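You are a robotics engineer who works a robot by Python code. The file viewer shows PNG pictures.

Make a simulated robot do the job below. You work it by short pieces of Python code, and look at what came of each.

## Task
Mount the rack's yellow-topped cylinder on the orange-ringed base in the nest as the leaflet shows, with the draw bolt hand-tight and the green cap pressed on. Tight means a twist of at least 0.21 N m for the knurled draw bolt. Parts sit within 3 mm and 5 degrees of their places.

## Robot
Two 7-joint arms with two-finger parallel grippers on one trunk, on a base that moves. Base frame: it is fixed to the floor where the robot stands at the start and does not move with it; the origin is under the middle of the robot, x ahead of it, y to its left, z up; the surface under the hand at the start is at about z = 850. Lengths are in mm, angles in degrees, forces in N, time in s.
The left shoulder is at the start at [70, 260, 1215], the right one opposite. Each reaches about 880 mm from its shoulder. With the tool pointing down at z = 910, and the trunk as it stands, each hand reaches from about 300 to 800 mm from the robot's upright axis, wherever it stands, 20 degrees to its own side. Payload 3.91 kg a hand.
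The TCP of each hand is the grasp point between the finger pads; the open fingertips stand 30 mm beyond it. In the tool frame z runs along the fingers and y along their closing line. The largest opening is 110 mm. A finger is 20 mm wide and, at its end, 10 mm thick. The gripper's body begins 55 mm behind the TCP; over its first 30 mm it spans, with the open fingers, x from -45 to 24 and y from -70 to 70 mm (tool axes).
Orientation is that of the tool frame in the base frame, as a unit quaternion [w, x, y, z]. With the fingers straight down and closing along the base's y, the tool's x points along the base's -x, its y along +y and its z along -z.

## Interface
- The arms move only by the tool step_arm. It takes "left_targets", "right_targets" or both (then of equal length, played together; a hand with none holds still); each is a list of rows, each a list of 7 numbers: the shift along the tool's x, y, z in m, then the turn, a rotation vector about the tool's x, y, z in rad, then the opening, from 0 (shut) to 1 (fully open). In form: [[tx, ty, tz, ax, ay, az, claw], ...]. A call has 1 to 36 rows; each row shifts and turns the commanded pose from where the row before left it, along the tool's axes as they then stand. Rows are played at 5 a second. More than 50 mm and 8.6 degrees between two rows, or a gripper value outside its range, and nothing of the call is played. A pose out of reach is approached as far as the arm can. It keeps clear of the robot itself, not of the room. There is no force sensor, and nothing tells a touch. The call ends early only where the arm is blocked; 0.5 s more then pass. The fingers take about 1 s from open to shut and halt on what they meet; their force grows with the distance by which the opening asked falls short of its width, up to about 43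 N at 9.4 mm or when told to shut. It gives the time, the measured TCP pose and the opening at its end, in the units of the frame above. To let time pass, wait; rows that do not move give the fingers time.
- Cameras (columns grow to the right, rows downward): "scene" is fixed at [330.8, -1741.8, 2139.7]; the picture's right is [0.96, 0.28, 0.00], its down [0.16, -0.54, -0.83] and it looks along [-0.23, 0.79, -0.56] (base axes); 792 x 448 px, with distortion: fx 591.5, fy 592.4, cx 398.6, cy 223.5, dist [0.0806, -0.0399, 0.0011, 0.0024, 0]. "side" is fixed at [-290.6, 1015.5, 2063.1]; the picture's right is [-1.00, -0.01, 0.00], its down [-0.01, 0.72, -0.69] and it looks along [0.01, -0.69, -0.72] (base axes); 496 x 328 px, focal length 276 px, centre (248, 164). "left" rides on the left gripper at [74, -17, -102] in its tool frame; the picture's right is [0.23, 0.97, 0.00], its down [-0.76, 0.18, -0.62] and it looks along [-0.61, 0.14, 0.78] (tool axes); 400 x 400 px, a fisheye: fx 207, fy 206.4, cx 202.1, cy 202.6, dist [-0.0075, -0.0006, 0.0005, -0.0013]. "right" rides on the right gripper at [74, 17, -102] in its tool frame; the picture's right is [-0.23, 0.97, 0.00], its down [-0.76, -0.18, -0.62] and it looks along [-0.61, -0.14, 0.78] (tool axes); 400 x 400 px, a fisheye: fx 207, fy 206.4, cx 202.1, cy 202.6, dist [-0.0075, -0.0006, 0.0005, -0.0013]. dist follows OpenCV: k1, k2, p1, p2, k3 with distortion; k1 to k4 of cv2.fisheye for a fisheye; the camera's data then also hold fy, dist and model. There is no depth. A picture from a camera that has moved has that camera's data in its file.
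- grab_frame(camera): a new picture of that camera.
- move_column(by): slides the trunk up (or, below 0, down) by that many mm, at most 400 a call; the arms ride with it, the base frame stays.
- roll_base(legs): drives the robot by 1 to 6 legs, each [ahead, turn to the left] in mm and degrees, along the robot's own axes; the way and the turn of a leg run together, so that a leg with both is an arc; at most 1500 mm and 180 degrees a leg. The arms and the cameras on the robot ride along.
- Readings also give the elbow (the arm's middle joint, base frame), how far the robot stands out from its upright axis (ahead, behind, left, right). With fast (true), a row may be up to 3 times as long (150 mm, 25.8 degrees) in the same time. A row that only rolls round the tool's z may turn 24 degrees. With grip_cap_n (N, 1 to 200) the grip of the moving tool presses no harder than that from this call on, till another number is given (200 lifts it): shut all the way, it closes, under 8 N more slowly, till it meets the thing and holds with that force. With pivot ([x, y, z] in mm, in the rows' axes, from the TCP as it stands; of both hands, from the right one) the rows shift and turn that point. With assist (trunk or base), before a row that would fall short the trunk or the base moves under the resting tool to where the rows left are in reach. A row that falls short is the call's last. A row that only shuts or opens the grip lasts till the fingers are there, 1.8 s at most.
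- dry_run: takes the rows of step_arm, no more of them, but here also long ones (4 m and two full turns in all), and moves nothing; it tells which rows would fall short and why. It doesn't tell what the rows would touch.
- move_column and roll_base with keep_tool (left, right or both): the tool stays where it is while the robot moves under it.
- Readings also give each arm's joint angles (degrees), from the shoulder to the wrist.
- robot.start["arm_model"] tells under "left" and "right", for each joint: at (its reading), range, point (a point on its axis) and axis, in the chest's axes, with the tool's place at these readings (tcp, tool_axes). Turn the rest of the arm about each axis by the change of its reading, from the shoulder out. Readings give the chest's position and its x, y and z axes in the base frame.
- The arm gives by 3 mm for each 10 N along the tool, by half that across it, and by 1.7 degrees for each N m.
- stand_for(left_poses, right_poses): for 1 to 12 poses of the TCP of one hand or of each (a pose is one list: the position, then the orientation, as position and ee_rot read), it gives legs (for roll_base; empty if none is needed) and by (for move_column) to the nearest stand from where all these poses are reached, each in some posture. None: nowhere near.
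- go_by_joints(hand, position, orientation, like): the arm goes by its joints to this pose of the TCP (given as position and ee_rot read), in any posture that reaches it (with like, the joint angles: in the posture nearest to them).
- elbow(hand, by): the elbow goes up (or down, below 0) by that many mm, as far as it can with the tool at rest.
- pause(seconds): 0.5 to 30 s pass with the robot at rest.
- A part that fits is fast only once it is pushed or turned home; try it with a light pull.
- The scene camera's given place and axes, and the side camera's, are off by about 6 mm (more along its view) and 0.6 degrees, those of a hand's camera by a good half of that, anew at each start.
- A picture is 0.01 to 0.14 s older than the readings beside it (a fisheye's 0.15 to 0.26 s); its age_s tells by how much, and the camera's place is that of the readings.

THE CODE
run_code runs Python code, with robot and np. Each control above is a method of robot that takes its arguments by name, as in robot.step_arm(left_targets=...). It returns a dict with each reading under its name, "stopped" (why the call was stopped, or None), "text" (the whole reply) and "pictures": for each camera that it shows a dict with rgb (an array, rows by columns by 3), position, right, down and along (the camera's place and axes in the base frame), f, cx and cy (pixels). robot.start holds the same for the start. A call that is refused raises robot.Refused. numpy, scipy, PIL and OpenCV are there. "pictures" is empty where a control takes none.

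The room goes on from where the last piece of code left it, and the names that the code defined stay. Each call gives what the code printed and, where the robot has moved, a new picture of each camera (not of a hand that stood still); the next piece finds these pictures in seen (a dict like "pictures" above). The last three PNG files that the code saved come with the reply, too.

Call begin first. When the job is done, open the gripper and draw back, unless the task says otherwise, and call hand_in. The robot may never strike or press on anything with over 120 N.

Request:
begin()

```text
The code runs in /workdir/runs/start0.
time_s: 0.0
left_position: [546.0, 122.7, 1194.6]
left_ee_rot: [0.0, 0.0, 1.0, 0.0]
left_finger_gap: 109.8
left_joint angles: [129.1, 10.0, -111.4, 81.3, -83.6, 39.9, 156.1]
left_elbow: [369.9, 297.2, 1444.0]
right_position: [550.8, -312.5, 1121.7]
right_ee_rot: [0.0, 0.0, 1.0, 0.0]
right_finger_gap: 109.9
right_joint angles: [124.2, 34.0, -116.4, 91.4, -83.6, 27.6, 142.4]
right_elbow: [348.0, -448.4, 1389.2]
trunk travel left (down, up): [-725.0, 215.0]
robot x, y, heading: [-1.1, 3.8, 0.2]
stands out: [604.0, 284.0, 373.0, 531.0]
chest position: [0.4, -0.1, 1215.4]
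chest axes: [[1.0, 0.0, -0.0002], [0.0, 1.0, 0.0001], [0.0002, -0.0001, 1.0]]
at 0 s; pictures: scene, right, left, side
```

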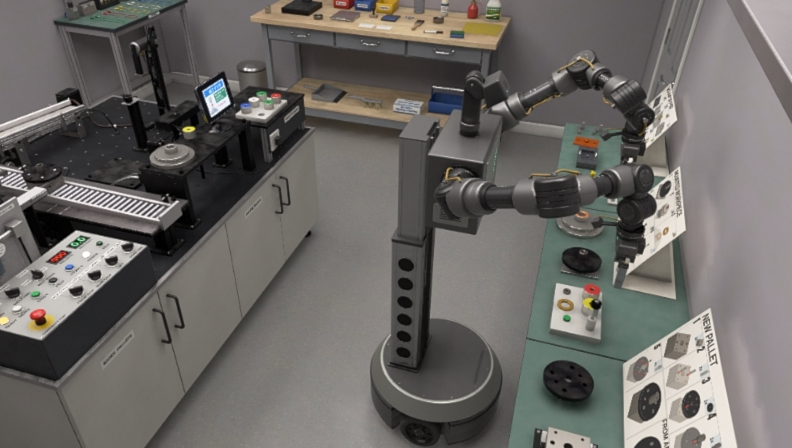

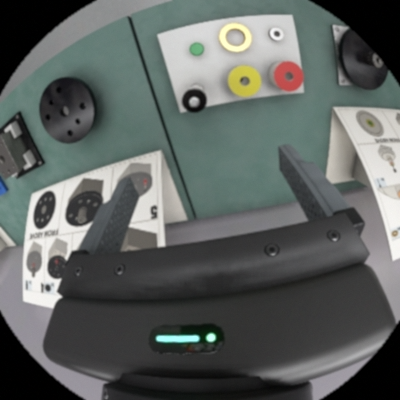

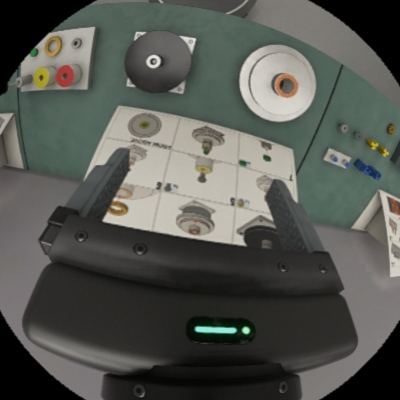

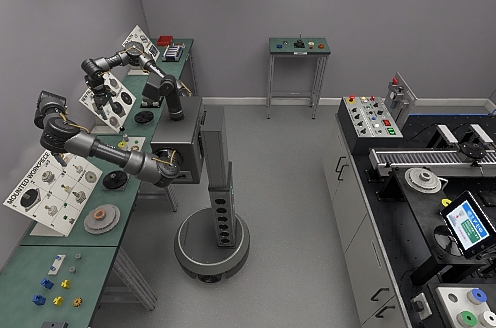

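```python
import cv2, numpy as np, json
from PIL import Image
print(robot.start.keys())
for k,v in robot.start['pictures'].items():
    print(k, {a:(b if a!='rgb' else b.shape) for a,b in v.items()})
print(robot.start['arm_model'])
def save(img,name,scale=1,crop=None):
    if crop: img=img[crop[1]:crop[3],crop[0]:crop[2]]
    im=cv2.resize(img,None,fx=scale,fy=scale,interpolation=cv2.INTER_CUBIC)
    Image.fromarray(im).save(name)
P=robot.start['pictures']
save(P['left']['rgb'],'a.png',3)
save(P['scene']['rgb'],'b.png',2)
save(P['side']['rgb'],'c.png',3)
```

```text
dict_keys(['stopped', 'text', 'time_s', 'left_position', 'left_ee_rot', 'left_finger_gap', 'left_joint angles', 'left_elbow', 'right_position', 'right_ee_rot', 'right_finger_gap', 'right_joint angles', 'right_elbow', 'trunk travel left (down, up)', 'robot x, y, heading', 'stands out', 'chest position', 'chest axes', 'pictures', 'arm_model'])
scene {'position': array([  330.8, -1741.8,  2139.7]), 'right': array([0.9597, 0.2812, 0.    ]), 'down': array([ 0.1587, -0.5415, -0.8256]), 'along': array([-0.2321,  0.7923, -0.5643]), 'f': 591.5, 'cx': 398.6, 'cy': 223.5, 'fy': 592.4, 'dist': array([ 0.0806, -0.0399,  0.0011,  0.0024,  0.    ]), 'model': 'radial', 'age_s': 0.053, 'rgb': (448, 792, 3)}
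right {'position': array([ 477.4, -296.5, 1223.6]), 'right': array([ 2.269e-01,  9.739e-01, -6.000e-04]), 'down': array([ 0.7617, -0.1771,  0.6233]), 'along': array([ 0.6069, -0.1418, -0.782 ]), 'f': 207.0, 'cx': 202.1, 'cy': 202.6, 'fy': 206.4, 'dist': array([-0.0075, -0.0006,  0.0005, -0.0013]), 'model': 'fisheye', 'age_s': 0.198, 'rgb': (400, 400, 3)}
left {'position': array([ 471.8,  104.5, 1297.3]), 'right': array([-2.255e-01,  9.743e-01,  4.000e-04]), 'down': array([0.7628, 0.1764, 0.622 ]), 'along': array([ 0.606 ,  0.1405, -0.783 ]), 'f': 207.0, 'cx': 202.1, 'cy': 202.6, 'fy': 206.4, 'dist': array([-0.0075, -0.0006,  0.0005, -0.0013]), 'model': 'fisheye', 'age_s': 0.237, 'rgb': (400, 400, 3)}
side {'position': array([-290.6, 1015.5, 2063.1]), 'right': array([-0.9999, -0.0131,  0.    ]), 'down': array([-0.0095,  0.7211, -0.6928]), 'along': array([ 0.0091, -0.6927, -0.7212]), 'f': 275.7, 'cx': 248.0, 'cy': 164.0, 'age_s': 0.054, 'rgb': (328, 496, 3)}
{'left': {'at': [129.05, 9.99, -111.36, 81.26, -83.65, 39.85, 156.13], 'range': [[-66.0, 170.0], [-23.0, 147.0], [-147.0, 147.0], [2.0, 144.0], [-84.0, 84.0], [-115.0, 115.0], [-172.0, 172.0]], 'point': [[69.8, 187.9, 0.1], [69.8, 260.3, 0.1], [156.6, 280.0, 70.5], [370.1, 297.5, 229.3], [500.3, 102.8, 229.5], [545.7, 122.9, 170.0], [545.7, 122.9, 115.0]], 'axis': [[0.0, -1.0, 0.0001], [-0.6302, 0.0001, 0.7765], [-0.7647, -0.1735, -0.6206], [0.5378, 0.3587, -0.763], [-0.7019, -0.3108, -0.6409], [-0.4046, 0.9145, -0.0003], [-0.0002, 0.0002, 1.0]], 'slides': [False, False, False, False, False, False, False], 'tcp': [545.7, 122.9, -20.0], 'tool_axes': [[-1.0, 0.0001, -0.0002], [0.0001, 1.0, -0.0002], [0.0002, -0.0002, -1.0]]}, 'right': {'at': [124.21, 34.05, -116.44, 91.43, -83.65, 27.62, 142.36], 'range': [[-66.0, 170.0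], [-23.0, 147.0], [-147.0, 147.0], [2.0, 144.0], [-84.0, 84.0], [-115.0, 115.0], [-172.0, 172.0]], 'point': [[69.8, -187.7, 0.1], [69.8, -260.0, 0.1], [147.5, -323.6, 53.0], [349.6, -448.9, 173.8], [521.7, -290.3, 165.4], [550.2, -312.2, 96.7], [550.2, -312.2, 41.7]], 'axis': [[0.0, -1.0, 0.0001], [0.5623, -0.0001, -0.8269], [0.6851, -0.5599, 0.466], [-0.2974, 0.369, 0.8806], [0.7015, -0.5411, 0.4637], [0.6107, 0.7918, 0.0001], [0.0002, 0.0, -1.0]], 'slides': [False, False, False, False, False, False, False], 'tcp': [550.2, -312.2, -93.3], 'tool_axes': [[-1.0, 0.0, -0.0002], [0.0, 1.0, 0.0], [0.0002, 0.0, -1.0]]}}
at 0 s; pictures: a.png, b.png, c.png
```

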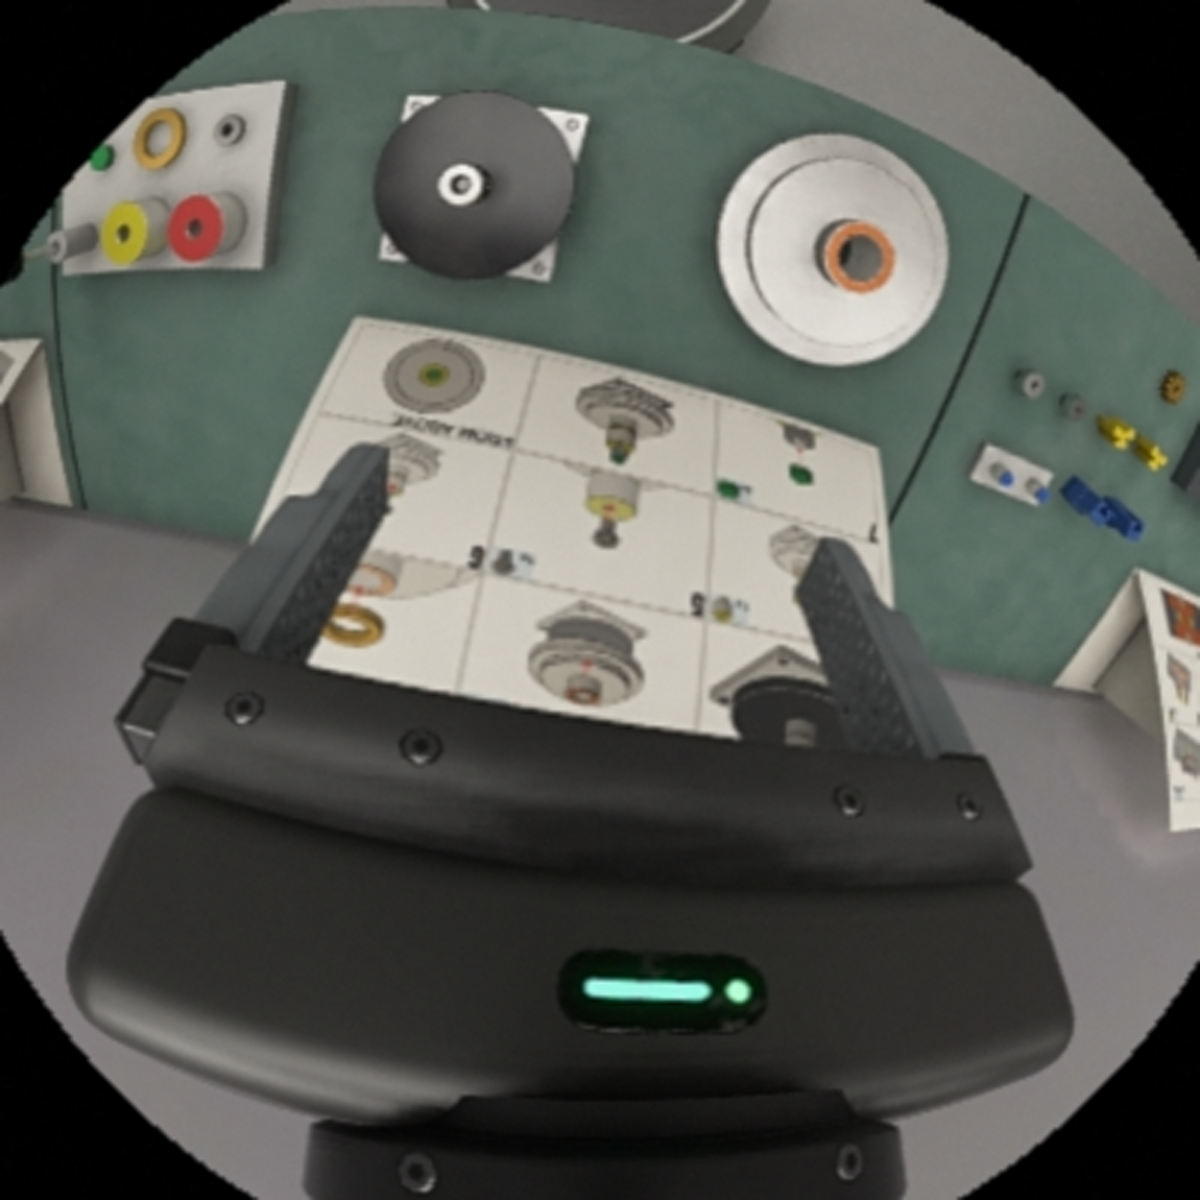

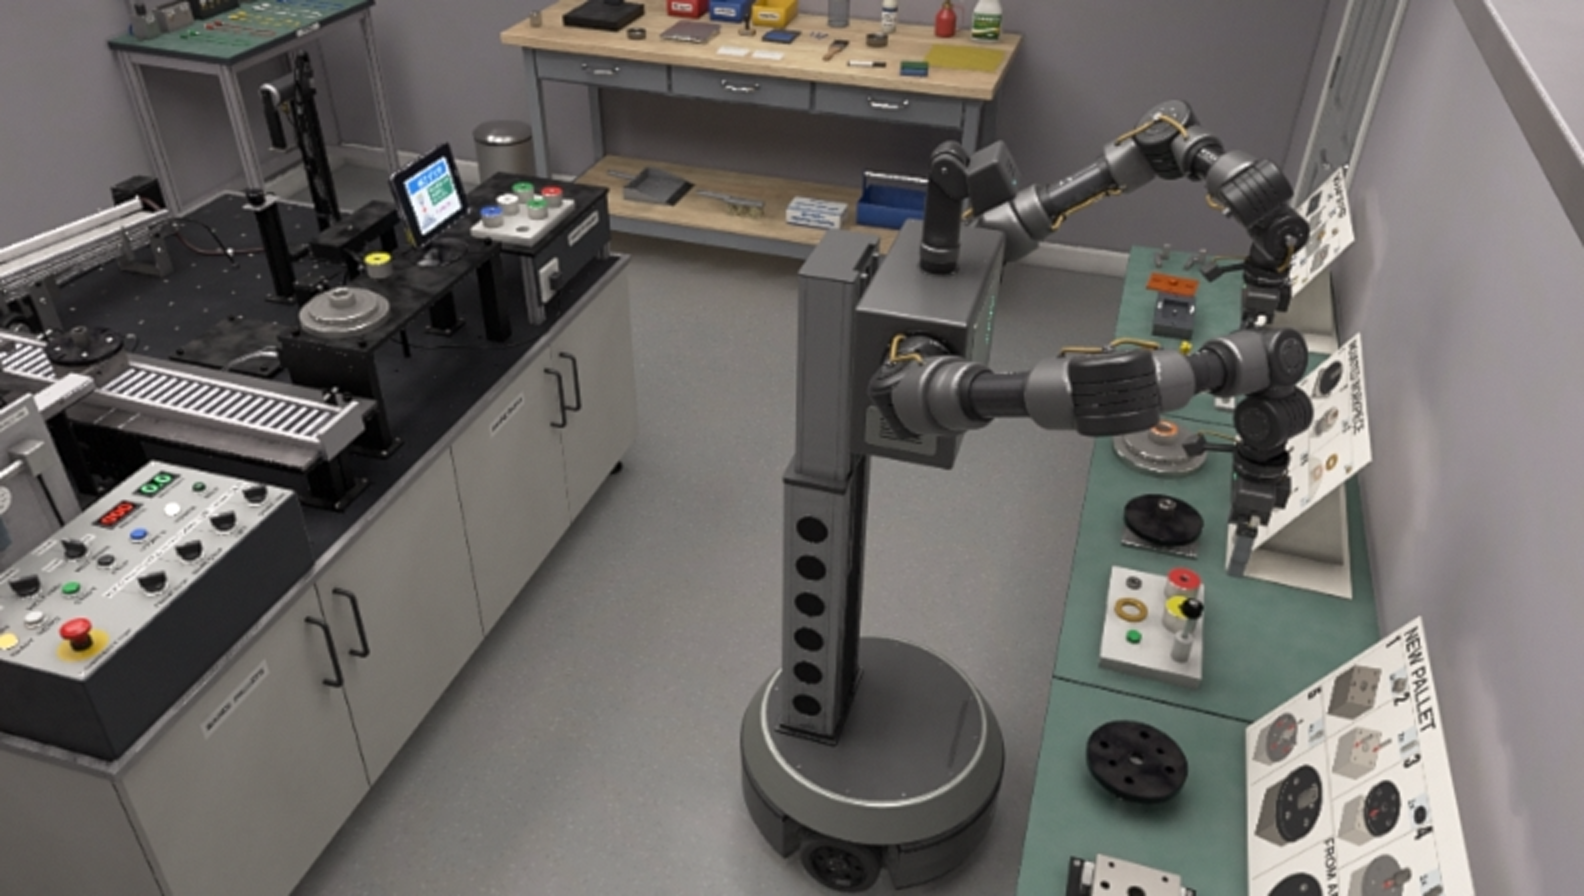

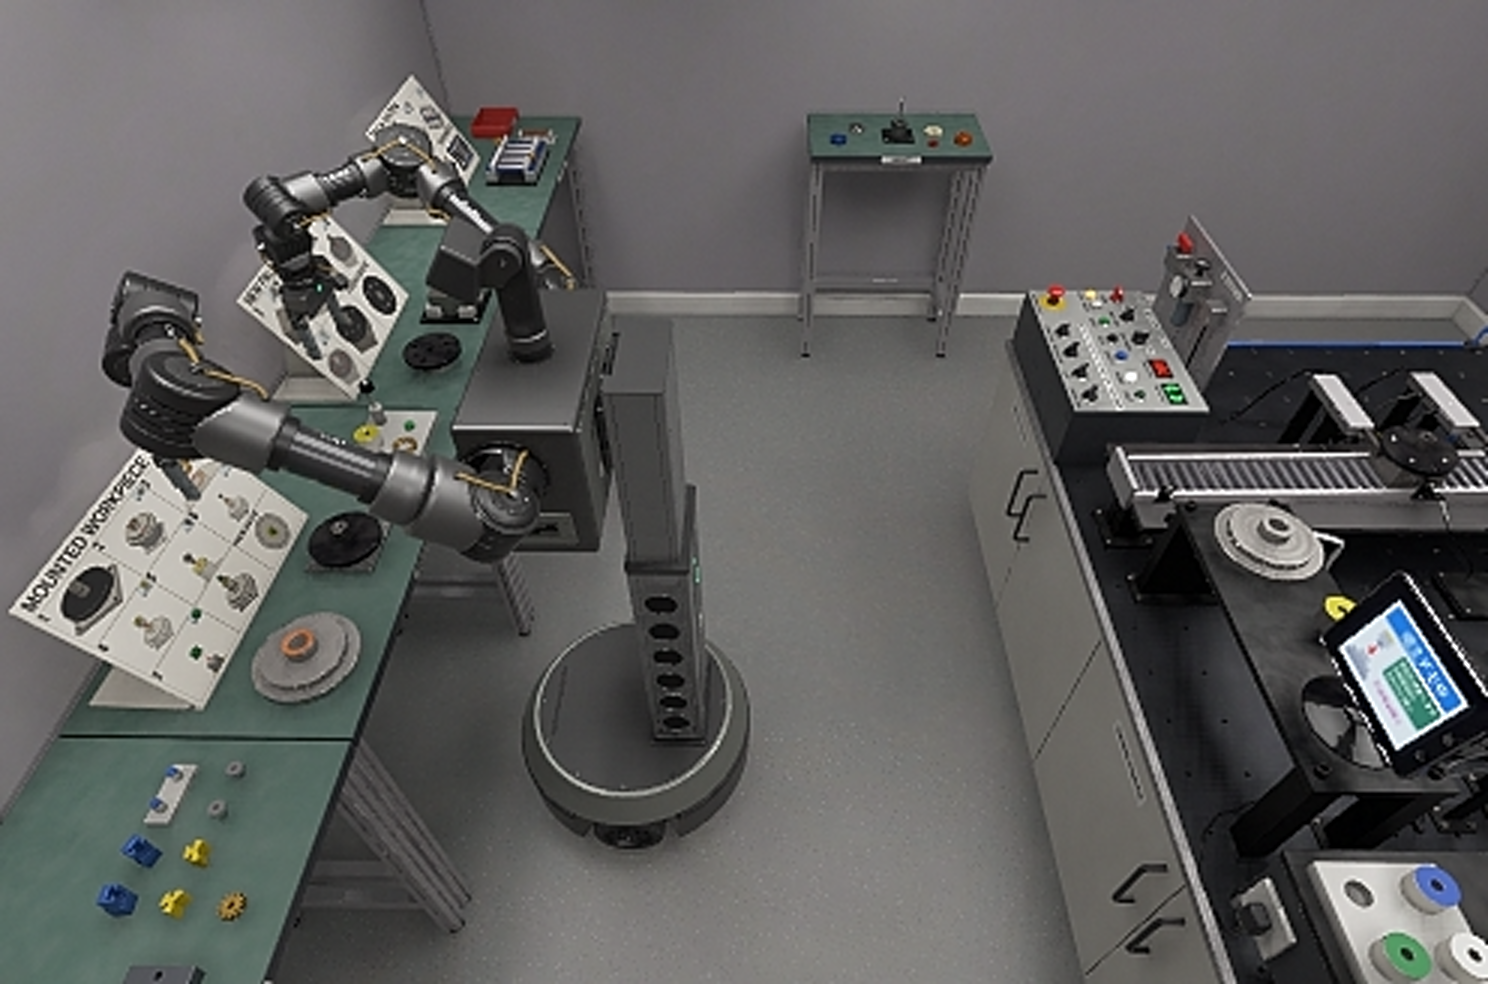

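```python
from scipy.spatial.transform import Rotation as Rot
from scipy.optimize import least_squares
np.set_printoptions(precision=2,suppress=True,linewidth=160)
def camR(c): return np.array([c['right'],c['down'],c['along']],float)
def proj(c,p):
    p=np.atleast_2d(np.array(p,float))
    q=(p-np.array(c['position']))@camR(c).T
    fx=c['f'];fy=c.get('fy',fx)
    if c.get('model')=='fisheye':
        r=np.hypot(q[:,0],q[:,1]);th=np.arctan2(r,q[:,2]);k=c['dist']
        td=th*(1+k[0]*th**2+k[1]*th**4+k[2]*th**6+k[3]*th**8)
        s=td/np.maximum(r,1e-9)
        x=q[:,0]*s;y=q[:,1]*s
    else:
        x=q[:,0]/q[:,2];y=q[:,1]/q[:,2]
        if 'dist' in c:
            k1,k2,p1,p2,k3=c['dist'];r2=x*x+y*y;g=1+k1*r2+k2*r2**2+k3*r2**3
            x,y=x*g+2*p1*x*y+p2*(r2+2*x*x),y*g+p1*(r2+2*y*y)+2*p2*x*y
    return np.stack([fx*x+c['cx'],fy*y+c['cy']],1)
def ray(c,uv):
    uv=np.atleast_2d(np.array(uv,float))
    fx=c['f'];fy=c.get('fy',fx)
    x=(uv[:,0]-c['cx'])/fx;y=(uv[:,1]-c['cy'])/fy
    if c.get('model')=='fisheye':
        td=np.hypot(x,y);th=td.copy();k=c['dist']
        for i in range(10): th=td/(1+k[0]*th**2+k[1]*th**4+k[2]*th**6+k[3]*th**8)
        s=np.sin(th)/np.maximum(td,1e-9)
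        d=np.stack([x*s,y*s,np.cos(th)],1)
    else:
        if 'dist' in c:
            u=cv2.undistortPoints(np.stack([x,y],1)[:,None,:],np.eye(3),np.array(c['dist']))[:,0,:];x=u[:,0];y=u[:,1]
        d=np.stack([x,y,np.ones_like(x)],1)
    d=d@camR(c)
    return d/np.linalg.norm(d,axis=1)[:,None]
def onz(c,uv,z):
    d=ray(c,uv);p=np.array(c['position'],float)
    return p+d*((z-p[2])/d[:,2])[:,None]
def tri(obs):
    A=np.zeros((3,3));b=np.zeros(3)
    for c,uv in obs:
        d=ray(c,uv)[0];M=np.eye(3)-np.outer(d,d);A+=M;b+=M@np.array(c['position'])
    p=np.linalg.solve(A,b)
    return p,[np.round(proj(c,p)[0]-np.array(uv),1).tolist() for c,uv in obs]
def px(u,v,s): return ((u+.5)/s-.5,(v+.5)/s-.5)
L,Rr,S,D=P['left'],P['right'],P['scene'],P['side']
print('leaf BL',tri([(L,px(878,447,3)),(D,px(200,708,3))]))
print('leaf BR',tri([(L,px(357,318,3)),(D,px(308,510,3)),(S,px(1228,548,2))]))
print('leaf TL',tri([(S,px(1360,335,2)),(D,px(8,610,3))]))
print('orange',tri([(L,px(860,257,3)),(D,px(298,641,3)),(S,px(1164,430,2))]))
print('nest',tri([(L,px(461,184,3)),(D,px(339,529,3)),(S,px(1167,503,2))]))
print('yellow',tri([(L,px(123,233,3)),(Rr,(244.5,81)),(S,px(1180,606,2))]))
print('red',tri([(L,px(195,228,3)),(Rr,(289,76)),(S,px(1184,578,2))]))
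print('brass',tri([(L,px(159,138,3)),(Rr,(235,37)),(S,px(1131,608,2))]))
print('green',tri([(L,px(100,157,3)),(Rr,(197,49)),(S,px(1133,635,2))]))
print('bolt',tri([(L,px(228,130,3)),(Rr,(276.5,34)),(S,px(1134,581,2))]))
print('knob',tri([(D,px(367,386,3)),(Rr,(194,100)),(S,px(1192,607,2))]))
save(P['right']['rgb'],'a.png',5,(140,0,400,160))
save(P['scene']['rgb'],'b.png',6,(520,190,700,360))
```

```text
leaf BL (array([596.44, 354.74, 863.72]), [[-0.1, -0.5], [-0.3, 0.0]])
leaf BR (array([578.62, -55.35, 880.33]), [[-3.2, -2.0], [-1.4, 1.0], [-0.7, -0.2]])
leaf TL (array([ 760.4 ,  336.85, 1101.98]), [[0.7, -0.4], [0.7, 0.1]])
orange (array([462.93, 257.27, 902.27]), [[-4.6, -1.5], [-0.7, 1.1], [-0.5, -1.8]])
nest (array([478.74,  12.1 , 904.81]), [[-2.7, -1.0], [-0.3, 0.8], [0.2, -0.5]])
yellow (array([ 512.96, -243.89,  899.54]), [[1.2, -1.8], [-2.7, -1.1], [2.3, -0.7]])
red (array([ 514.13, -172.46,  899.59]), [[1.2, -1.3], [-3.1, -0.0], [1.2, -1.2]])
brass (array([ 440.9 , -238.19,  870.41]), [[0.9, -1.3], [-1.7, 0.4], [1.1, -0.4]])
green (array([ 448.58, -301.44,  871.74]), [[1.1, -1.3], [-2.1, -0.3], [1.6, -0.3]])
bolt (array([ 441.54, -170.54,  871.83]), [[1.1, -1.2], [-2.3, 0.2], [1.0, -0.8]])
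knob (array([ 515.47, -323.74,  970.86]), [[-0.2, 1.0], [-6.8, -0.9], [1.0, -1.7]])
at 0 s; pictures: a.png, b.png
```

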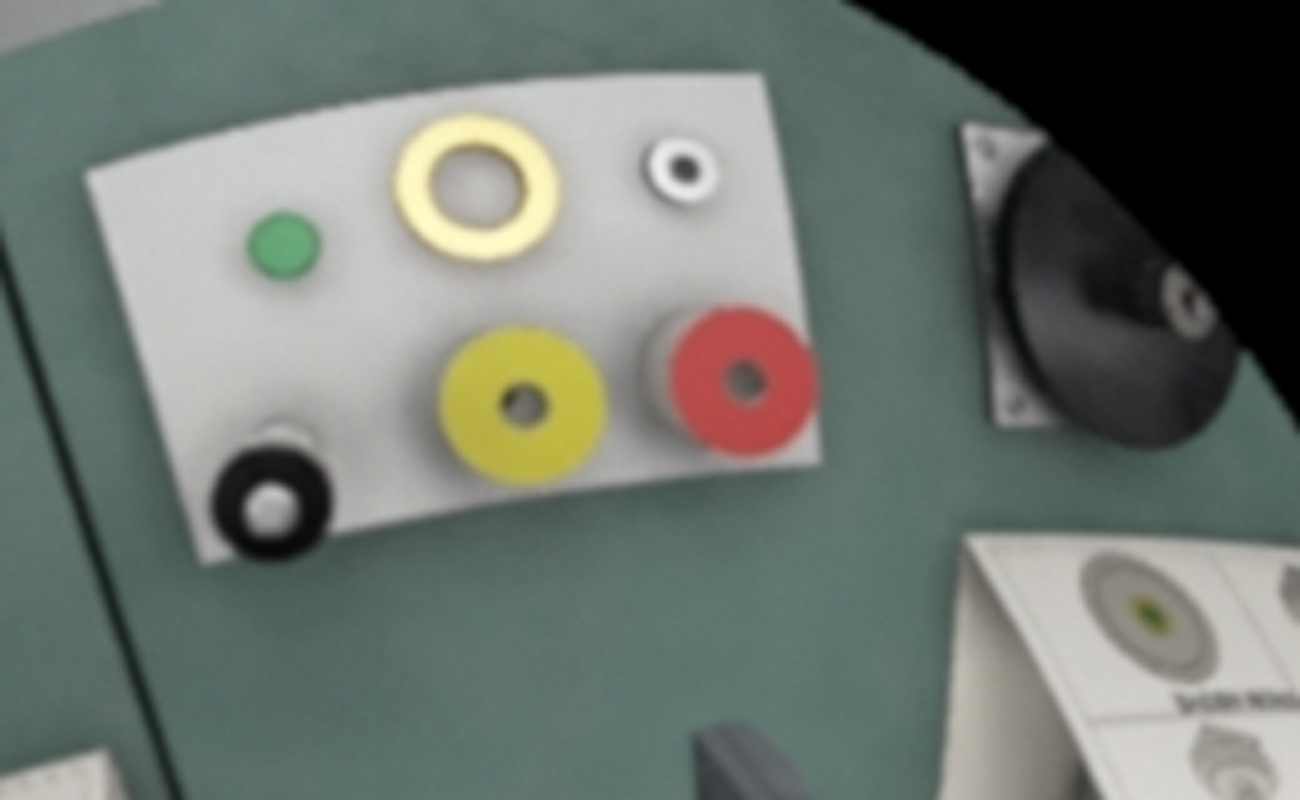

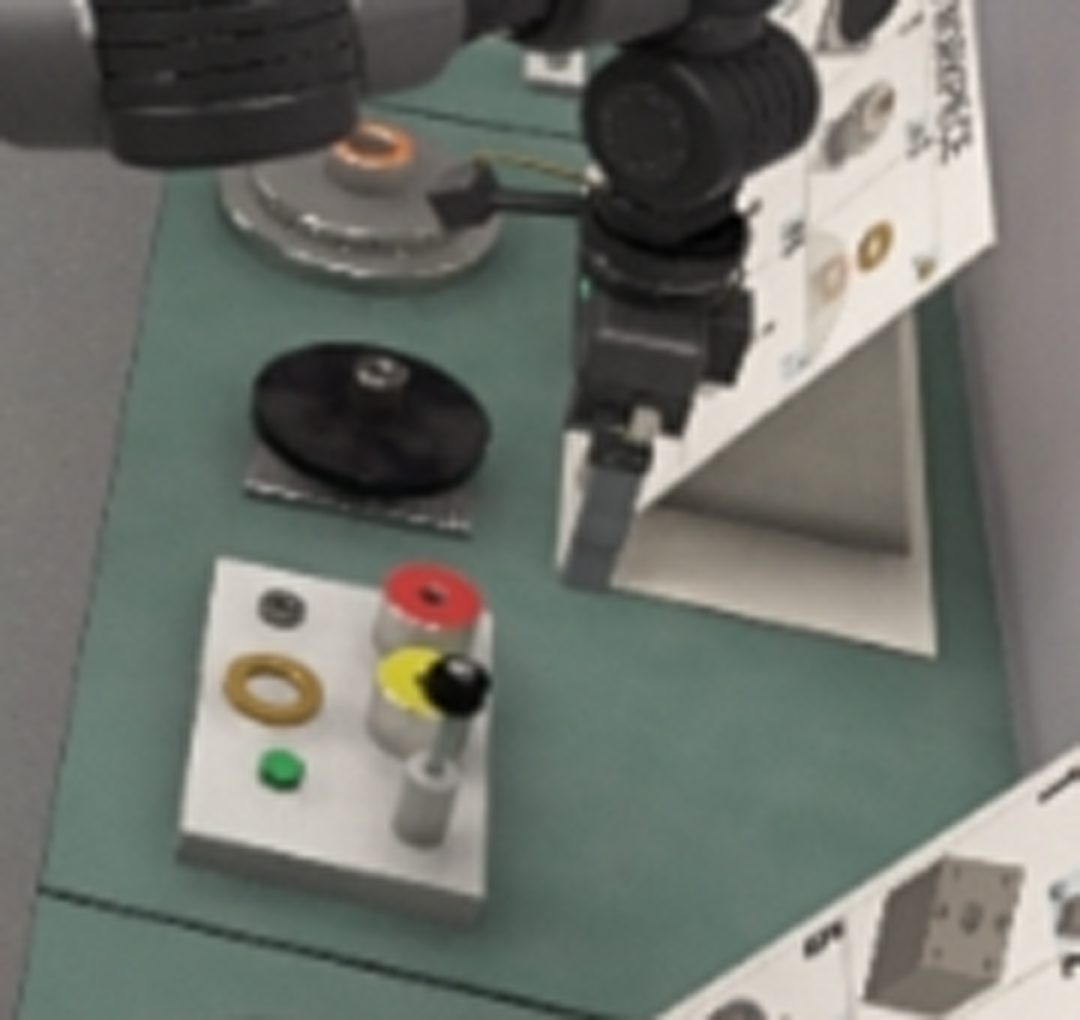

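```python
def q2R(q): return Rot.from_quat([q[1],q[2],q[3],q[0]]).as_matrix()
def R2q(R):
    q=Rot.from_matrix(R).as_quat(); return [q[3],q[0],q[1],q[2]]
RD=np.diag([-1.,1,-1])
def Rz(a): return Rot.from_euler('z',a,degrees=True).as_matrix()
def Ry(a): return Rot.from_euler('y',a,degrees=True).as_matrix()
def Rx(a): return Rot.from_euler('x',a,degrees=True).as_matrix()
def ori(yaw=0,tilt=0,roll=0): return Rz(yaw)@Ry(-tilt)@Rx(roll)@RD   # tilt>0: fingers point ahead
st=dict(robot.start)
cmd={h:[np.array(st[h+'_position'],float),q2R(st[h+'_ee_rot']),1.0] for h in('left','right')}
def upd(r):
    global st
    for k,v in r.items():
        if k!='pictures': st[k]=v
def meas(h): return np.array(st[h+'_position'],float),q2R(st[h+'_ee_rot'])
def sync(h):
    p,R=meas(h);cmd[h][0]=p;cmd[h][1]=R
def mkrows(p0,R0,g0,p1,R1,g1,step=30,astep=6,n=None):
    rv=Rot.from_matrix(R0.T@R1).as_rotvec();d=np.linalg.norm(p1-p0)
    if n is None: n=max(1,int(np.ceil(d/step-1e-6)),int(np.ceil(np.degrees(np.linalg.norm(rv))/astep-1e-6)))
    rows=[];R=R0.copy()
    for i in range(n):
        t=R.T@((p1-p0)/n)/1000
        rows.append([*t.tolist(),*(rv/n).tolist(),float(g1)])
        R=R@Rot.from_rotvec(rv/n).as_matrix()
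    return rows
def report(h):
    p,R=meas(h);e=np.degrees(Rot.from_matrix(R@cmd[h][1].T).as_rotvec())
    print(h,'t',st['time_s'],'pos',p,'err',p-cmd[h][0],'rot err',e,'gap',st[h+'_finger_gap'],'J',st[h+'_joint angles'],'stop',st['stopped'])
def play(h,rows,**kw):
    r=None
    for i in range(0,len(rows),36):
        r=robot.step_arm(**{h+'_targets':rows[i:i+36]},**kw);upd(r)
        if r['stopped']:
            print('STOPPED',r['text']);break
    return r
def move(h,p=None,R=None,g=None,step=30,astep=6,n=None,d=None,quiet=False,**kw):
    p0,R0,g0=cmd[h]
    p1=p0.copy() if p is None else np.array(p,float)
    if d is not None: p1=p1+np.array(d,float)
    R1=R0 if R is None else R; g1=g0 if g is None else g
    r=play(h,mkrows(p0,R0,g0,p1,R1,g1,step,astep,n),**kw)
    cmd[h]=[p1,R1,g1]
    if not quiet or r['stopped']: report(h)
    if r['stopped']: 
        raise RuntimeError('stopped')
    return r
def dry(h,wps):
    p0,R0,g0=cmd[h];rows=[]
    for p1,R1 in wps:
        p1=np.array(p1,float);rows+=mkrows(p0,R0,g0,p1,R1,g0,n=1);p0,R0=p1,R1
    r=robot.dry_run(**{h+'_targets':rows});print(r['text']);return r
def grab(c):
    r=robot.grab_frame(camera=c);return r['pictures'][c]
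dry('left',[((560,150,1200),ori(0,25)),((590,160,1150),ori(0,45))])
```

```text
left hand would fall short: row 2 (row 2: joint 5, 7 at its end (1 is at the shoulder); short by 49.0 mm and 17.0 degrees; another posture of the arm reaches the last pose; with assist the robot looks for a place from which the rows are in reach)
at 0 s; pictures: scene, side
```

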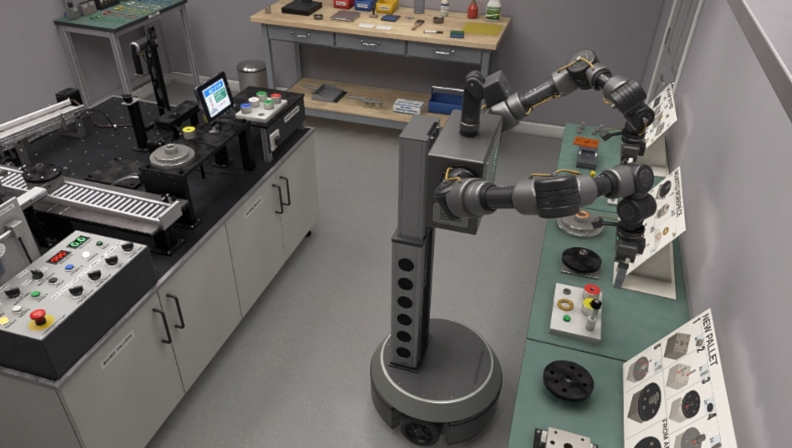

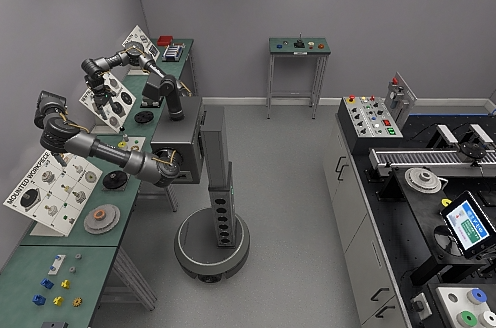

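```python
AM=robot.start['arm_model']
def rotm(ax,a):
    K=np.array([[0,-ax[2],ax[1]],[ax[2],0,-ax[0]],[-ax[1],ax[0],0]]);return np.eye(3)+np.sin(a)*K+(1-np.cos(a))*K@K
def fk(h,q,chest=None,full=False):
    m=AM[h];R=np.eye(3);t=np.zeros(3);pts=[]
    for i in range(7):
        ax=np.array(m['axis'][i]);ax=ax/np.linalg.norm(ax);pt=np.array(m['point'][i])
        pts.append(R@pt+t)
        Ri=rotm(ax,np.radians(q[i]-m['at'][i]))
        t=t+R@(pt-Ri@pt);R=R@Ri
    c=np.array(st['chest position'] if chest is None else chest);A=np.array(st['chest axes']).T
    p=c+A@(R@np.array(m['tcp'])+t);Rt=A@R@np.array(m['tool_axes']).T
    if full: return p,Rt,[c+A@x for x in pts]
    return p,Rt
def ik(h,p,R,q0,chest=None,w=0.02,margin=1,qref=None):
    rg=np.array(AM[h]['range']);lo=rg[:,0]+margin;hi=rg[:,1]-margin
    q0=np.clip(np.array(q0,float),lo+.01,hi-.01);qr=q0 if qref is None else qref
    def f(q):
        pp,RR=fk(h,q,chest)
        return np.concatenate([pp-p,3*np.degrees(Rot.from_matrix(RR@R.T).as_rotvec()),w*(q-qr)])
    s=least_squares(f,q0,bounds=(lo,hi),max_nfev=60)
    return s.x,np.linalg.norm(s.fun[:6])
print(fk('left',st['left_joint angles']),fk('right',st['right_joint angles']))
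def iks(h,p,R,n=12,chest=None,seed=0):
    rng=np.random.default_rng(seed);rg=np.array(AM[h]['range']);mid=rg.mean(1);out=[]
    for i in range(n):
        q,e=ik(h,np.array(p,float),R,rng.uniform(rg[:,0],rg[:,1]),chest,qref=mid)
        if e<2 and not any(np.abs(q-o).max()<15 for o in out):
            out.append(q);print('  ',np.round(q),'elbow',np.round(fk(h,q,chest,True)[2][3]),'e',round(e,2))
    return out
for p,R in [((590,160,1150),ori(0,45)),((600,150,1130),ori(0,25)),((460,257,950),ori(0,0)),((478,12,950),ori(0,0)),((478,12,950),ori(90,0)),((478,12,950),ori(-90,0))]:
    print(p);iks('left',p,R)
```

```text
(array([ 545.96,  122.84, 1195.49]), array([[-1.,  0., -0.],
       [ 0.,  1., -0.],
       [ 0., -0., -1.]])) (array([ 550.95, -311.71, 1122.12]), array([[-1., -0.,  0.],
       [-0.,  1.,  0.],
       [-0.,  0., -1.]]))
(590, 160, 1150)
   [ 144.    9. -142.  119.  -40.  -14. -171.] elbow [ 314.  302. 1504.] e 0.15
(600, 150, 1130)
   [115.  21. -97.  98. -83.  -1. 167.] elbow [ 402.  368. 1365.] e 0.05
(460, 257, 950)
   [ 96.  39. -99. 118. -83.   2. 169.] elbow [ 381.  476. 1245.] e 0.05
(478, 12, 950)
   [ 108.   -1. -117.   98.  -60.   14. -171.] elbow [ 434.  223. 1319.] e 0.05
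(478, 12, 950)
   [ 95.   2. -97.  94. -83.   4. -88.] elbow [ 448.  244. 1243.] e 0.02
(478, 12, 950)
   [ 95.   2. -97.  94. -83.   4.  92.] elbow [ 448.  244. 1243.] e 0.03
at 0 s; pictures: none, as the robot has not moved
```

```python
dry('left',[((600,150,1150),ori(0,25))])
r=move('left',(600,150,1150),ori(0,25))
c=grab('left');views=[c]
save(np.ascontiguousarray(c['rgb'][::-1,::-1]),'a.png',3)
```

```text
every row is in reach
left t 1.5 pos [ 600.6  149.5 1149.3] err [ 0.6 -0.5 -0.7] rot err [-0.02  0.04  0.11] gap 109.8 J [127.8, 18.1, -115.4, 99.5, -67.0, 8.5, 170.4] stop None
at 2 s; pictures: scene, left, side, a.png
```

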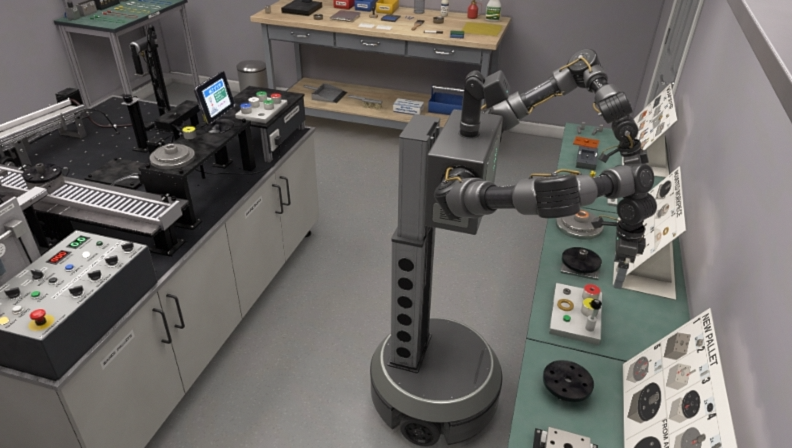

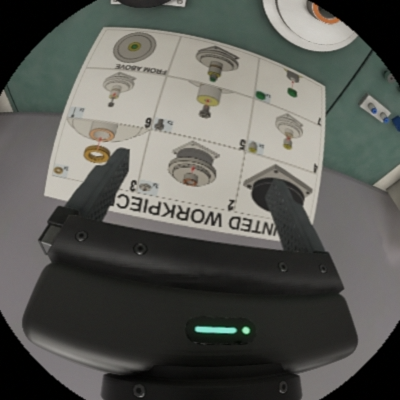

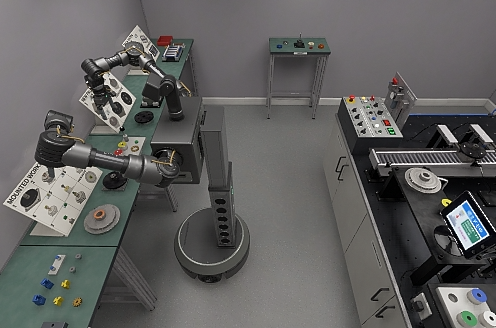

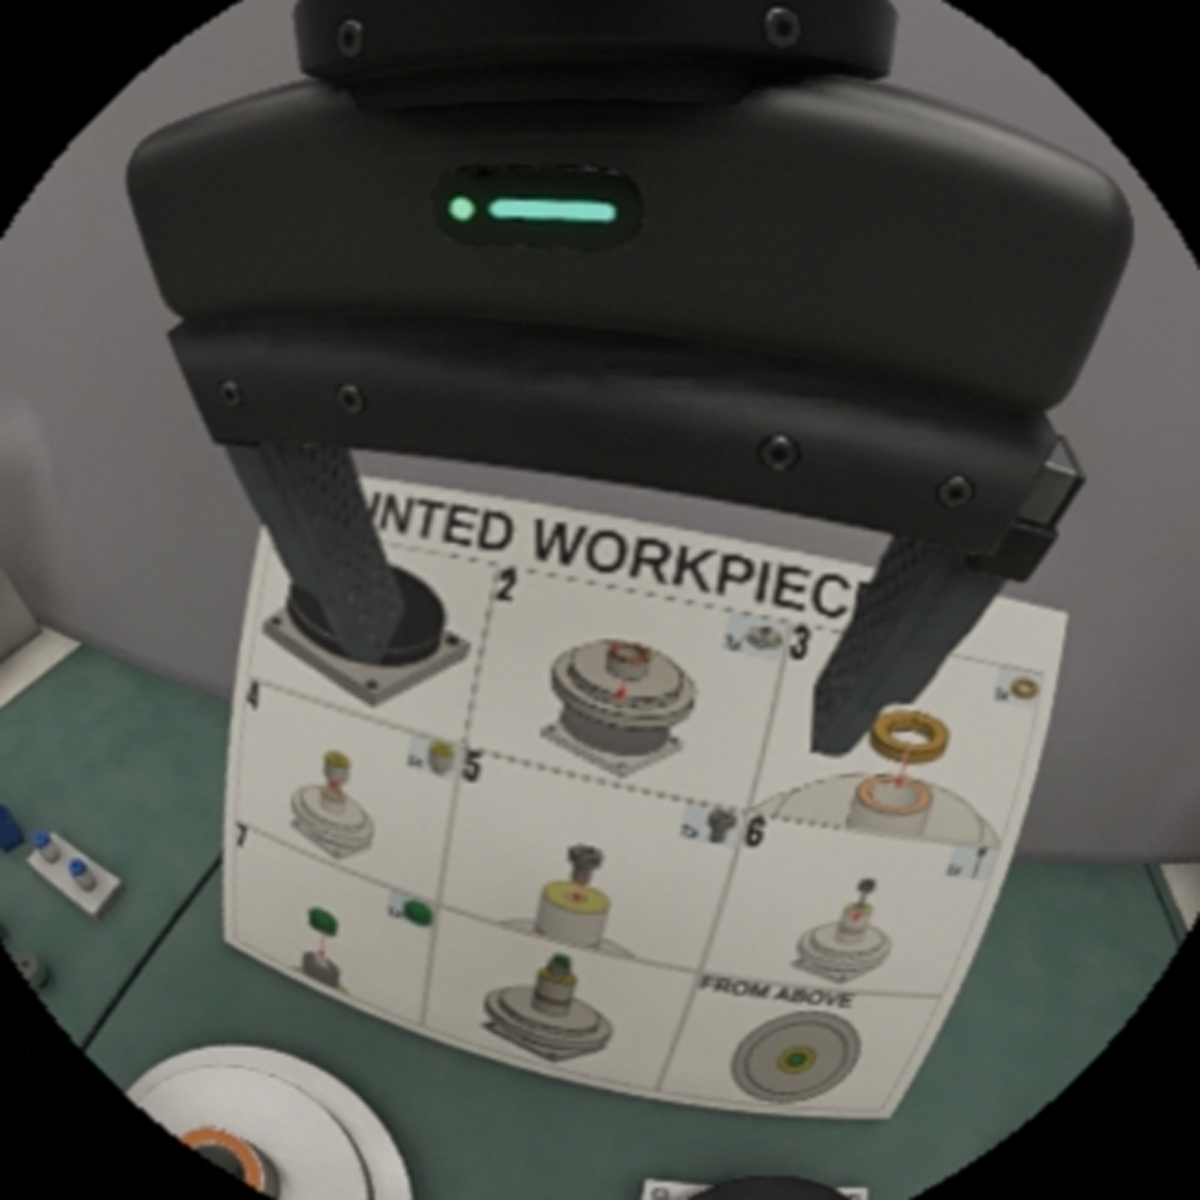

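```python
def fl(u,v): 
    a=px(u,v,3);return (399-a[0],399-a[1])
c=views[0]
BL,e=tri([(L,px(878,447,3)),(c,fl(224,941)),(D,px(200,708,3))]);print(BL,e)
BR,e=tri([(L,px(357,318,3)),(c,fl(890,1117)),(D,px(308,510,3))]);print(BR,e)
TR,e=tri([(c,fl(1068,613)),(S,px(1371,458,2))]);print(TR,e)
TL=np.array([760.4,336.85,1101.98])
ex=np.array([0,-1.,0]);ey=((BL+BR)/2-(TL+TR)/2);ey[1]=0;H=np.linalg.norm(ey);ey/=H
nL=np.cross(ey,ex);print(ey,nL,H)
O=(TL+TR)/2;O[1]=355
def rect(c,x0=-10,x1=430,y0=-10,y1=310,s=3):
    X,Y=np.meshgrid(np.arange(x0,x1,1/s),np.arange(y0,y1,1/s))
    pts=O+X[...,None]*ex+Y[...,None]*ey
    uv=proj(c,pts.reshape(-1,3)).reshape(*X.shape,2).astype(np.float32)
    return cv2.remap(c['rgb'],uv[...,0],uv[...,1],cv2.INTER_LANCZOS4)
save(rect(c),'a.png')
for p,R in [((640,260,1100),ori(15,25)),((640,150,1100),ori(15,25)),((640,30,1100),ori(15,25)),((590,260,1010),ori(15,25)),((590,150,1010),ori(15,25)),((590,30,1010),ori(15,25))]:
    tips=[np.array(p)+R@np.array([x,y,30]) for x in(-10,10) for y in(-65,65)]+[np.array(p)+R@np.array([-45,y,-55]) for y in(-70,70)]
    print(p,[round(float((t-O)@nL)) for t in tips]);iks('left',p,R,n=4)
```

```text
[599.92 354.83 864.  ] [[-0.5, 0.8], [1.0, -3.0], [-1.0, 0.0]]
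[581.62 -49.76 881.55] [[-1.1, -0.3], [-5.1, -4.7], [-2.4, 1.6]]
[ 744.    -66.36 1107.94] [[-0.9, -4.8], [1.9, -1.7]]
[-0.57  0.   -0.82] [-0.82  0.    0.57] 282.790057400564
(640, 260, 1100) [45, 73, 55, 82, 100, 130]
   [ 112.   29. -101.   91.  -83.   -5.  165.] elbow [ 393.  419. 1337.] e 0.05
(640, 150, 1100) [45, 73, 55, 82, 100, 130]
(640, 30, 1100) [45, 73, 55, 82, 100, 130]
(590, 260, 1010) [35, 62, 44, 72, 89, 119]
(590, 150, 1010) [35, 62, 44, 72, 89, 119]
(590, 30, 1010) [35, 62, 44, 72, 89, 119]
at 2 s; pictures: a.png
```

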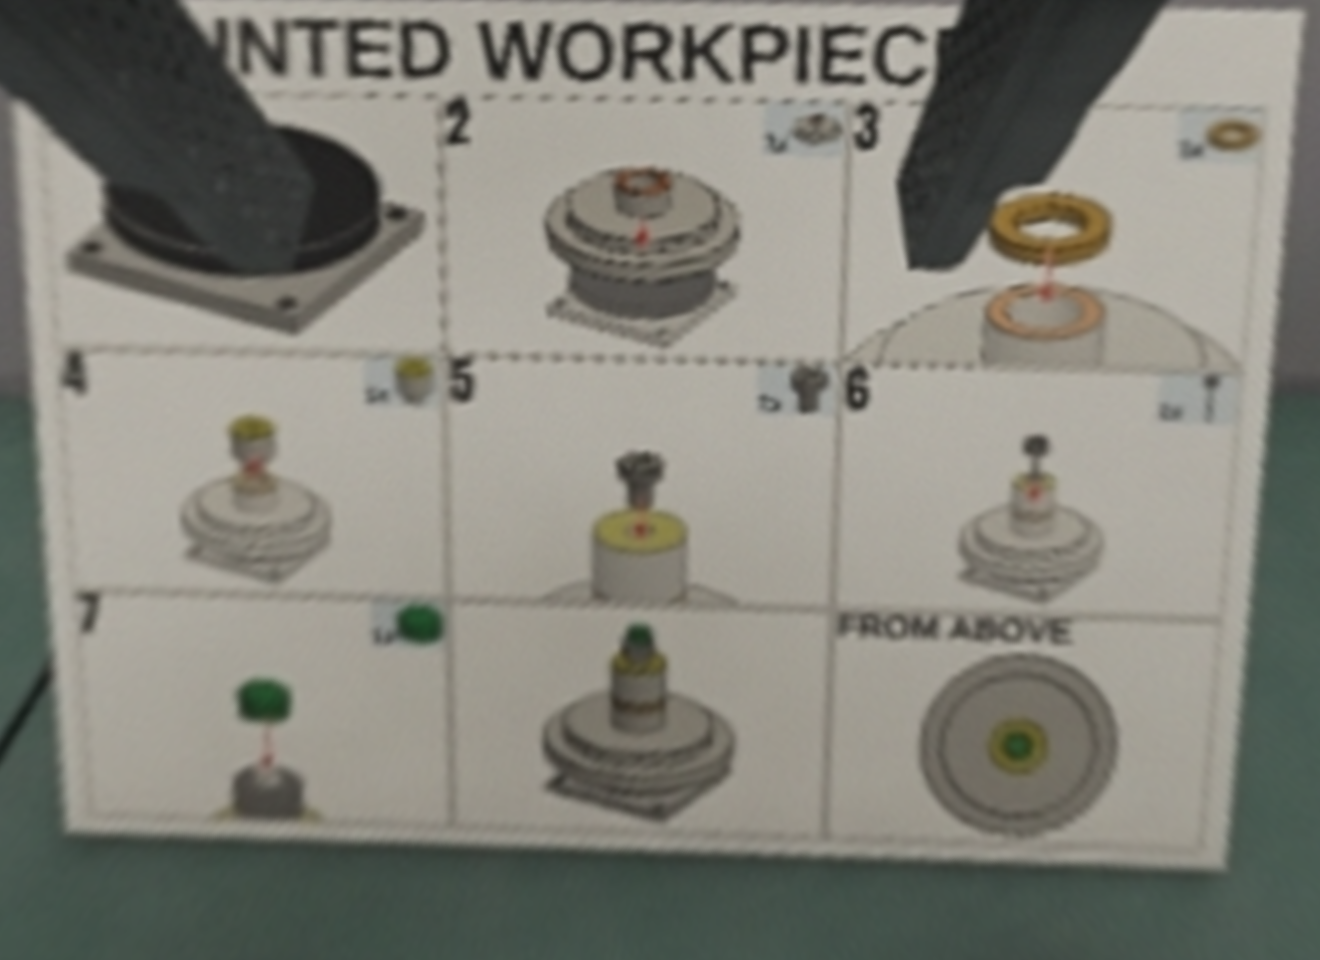

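```python
def clr(p,R):
    tips=[np.array(p)+R@np.array([x,y,30]) for x in(-10,10) for y in(-65,65)]+[np.array(p)+R@np.array([-45,y,-55]) for y in(-70,70)]
    return min(round(float((t-O)@nL)) for t in tips)
wps=[((655,275,1130),ori(-5,28)),((610,275,1055),ori(-5,28)),((610,150,1055),ori(-10,25)),((610,40,1055),ori(-20,22))]
print([clr(*w) for w in wps]);dry('left',wps)
```

```text
[58, 52, 48, 40]
every row is in reach
at 2 s; pictures: scene, side
```

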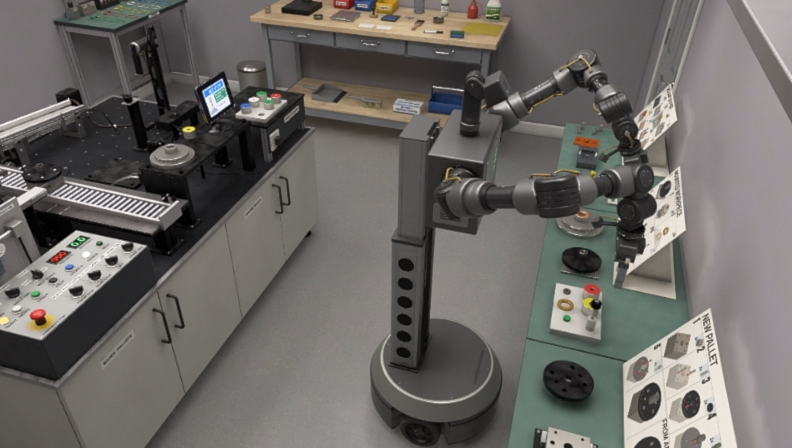

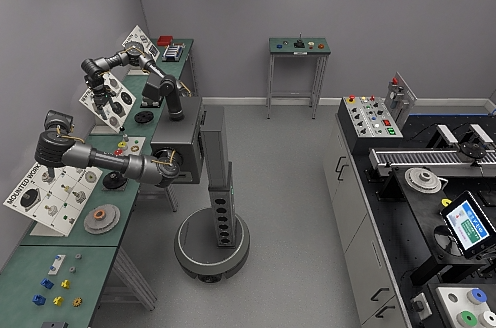

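```python
def snap(h):
    robot.pause(seconds=0.5)
    return grab(h)
for w in wps:
    move('left',*w);views.append(snap('left'))
save(rect(views[1],0,290,0,200,4),'a.png')
save(np.hstack([rect(views[2],0,150,100,290,4),rect(views[3],140,290,100,290,4)]),'b.png')
save(rect(views[4],200,430,20,290,4),'c.png')
```

```text
left t 3.2 pos [ 654.1  276.3 1128.9] err [-0.9  1.3 -1.1] rot err [ 0.08  0.06 -0.06] gap 109.8 J [124.7, 32.6, -121.3, 92.9, -60.1, 5.5, 145.5] stop None
left t 4.7 pos [ 610.   275.3 1056.2] err [0.  0.3 1.2] rot err [ 0.16 -0.05  0.08] gap 109.8 J [118.4, 37.8, -120.1, 106.6, -59.1, -6.9, 152.0] stop None
left t 6.7 pos [ 609.3  149.3 1053.3] err [-0.7 -0.7 -1.7] rot err [0.08 0.07 0.15] gap 109.8 J [115.6, 21.4, -115.1, 101.5, -61.5, -3.2, 159.9] stop None
left t 8.5 pos [ 611.8   39.  1053.9] err [ 1.8 -1.  -1.1] rot err [-0.18  0.14 -0.1 ] gap 109.8 J [114.0, 7.4, -113.2, 89.8, -59.8, 4.2, 154.3] stop None
at 9 s; pictures: scene, left, side, a.png, b.png, c.png
```

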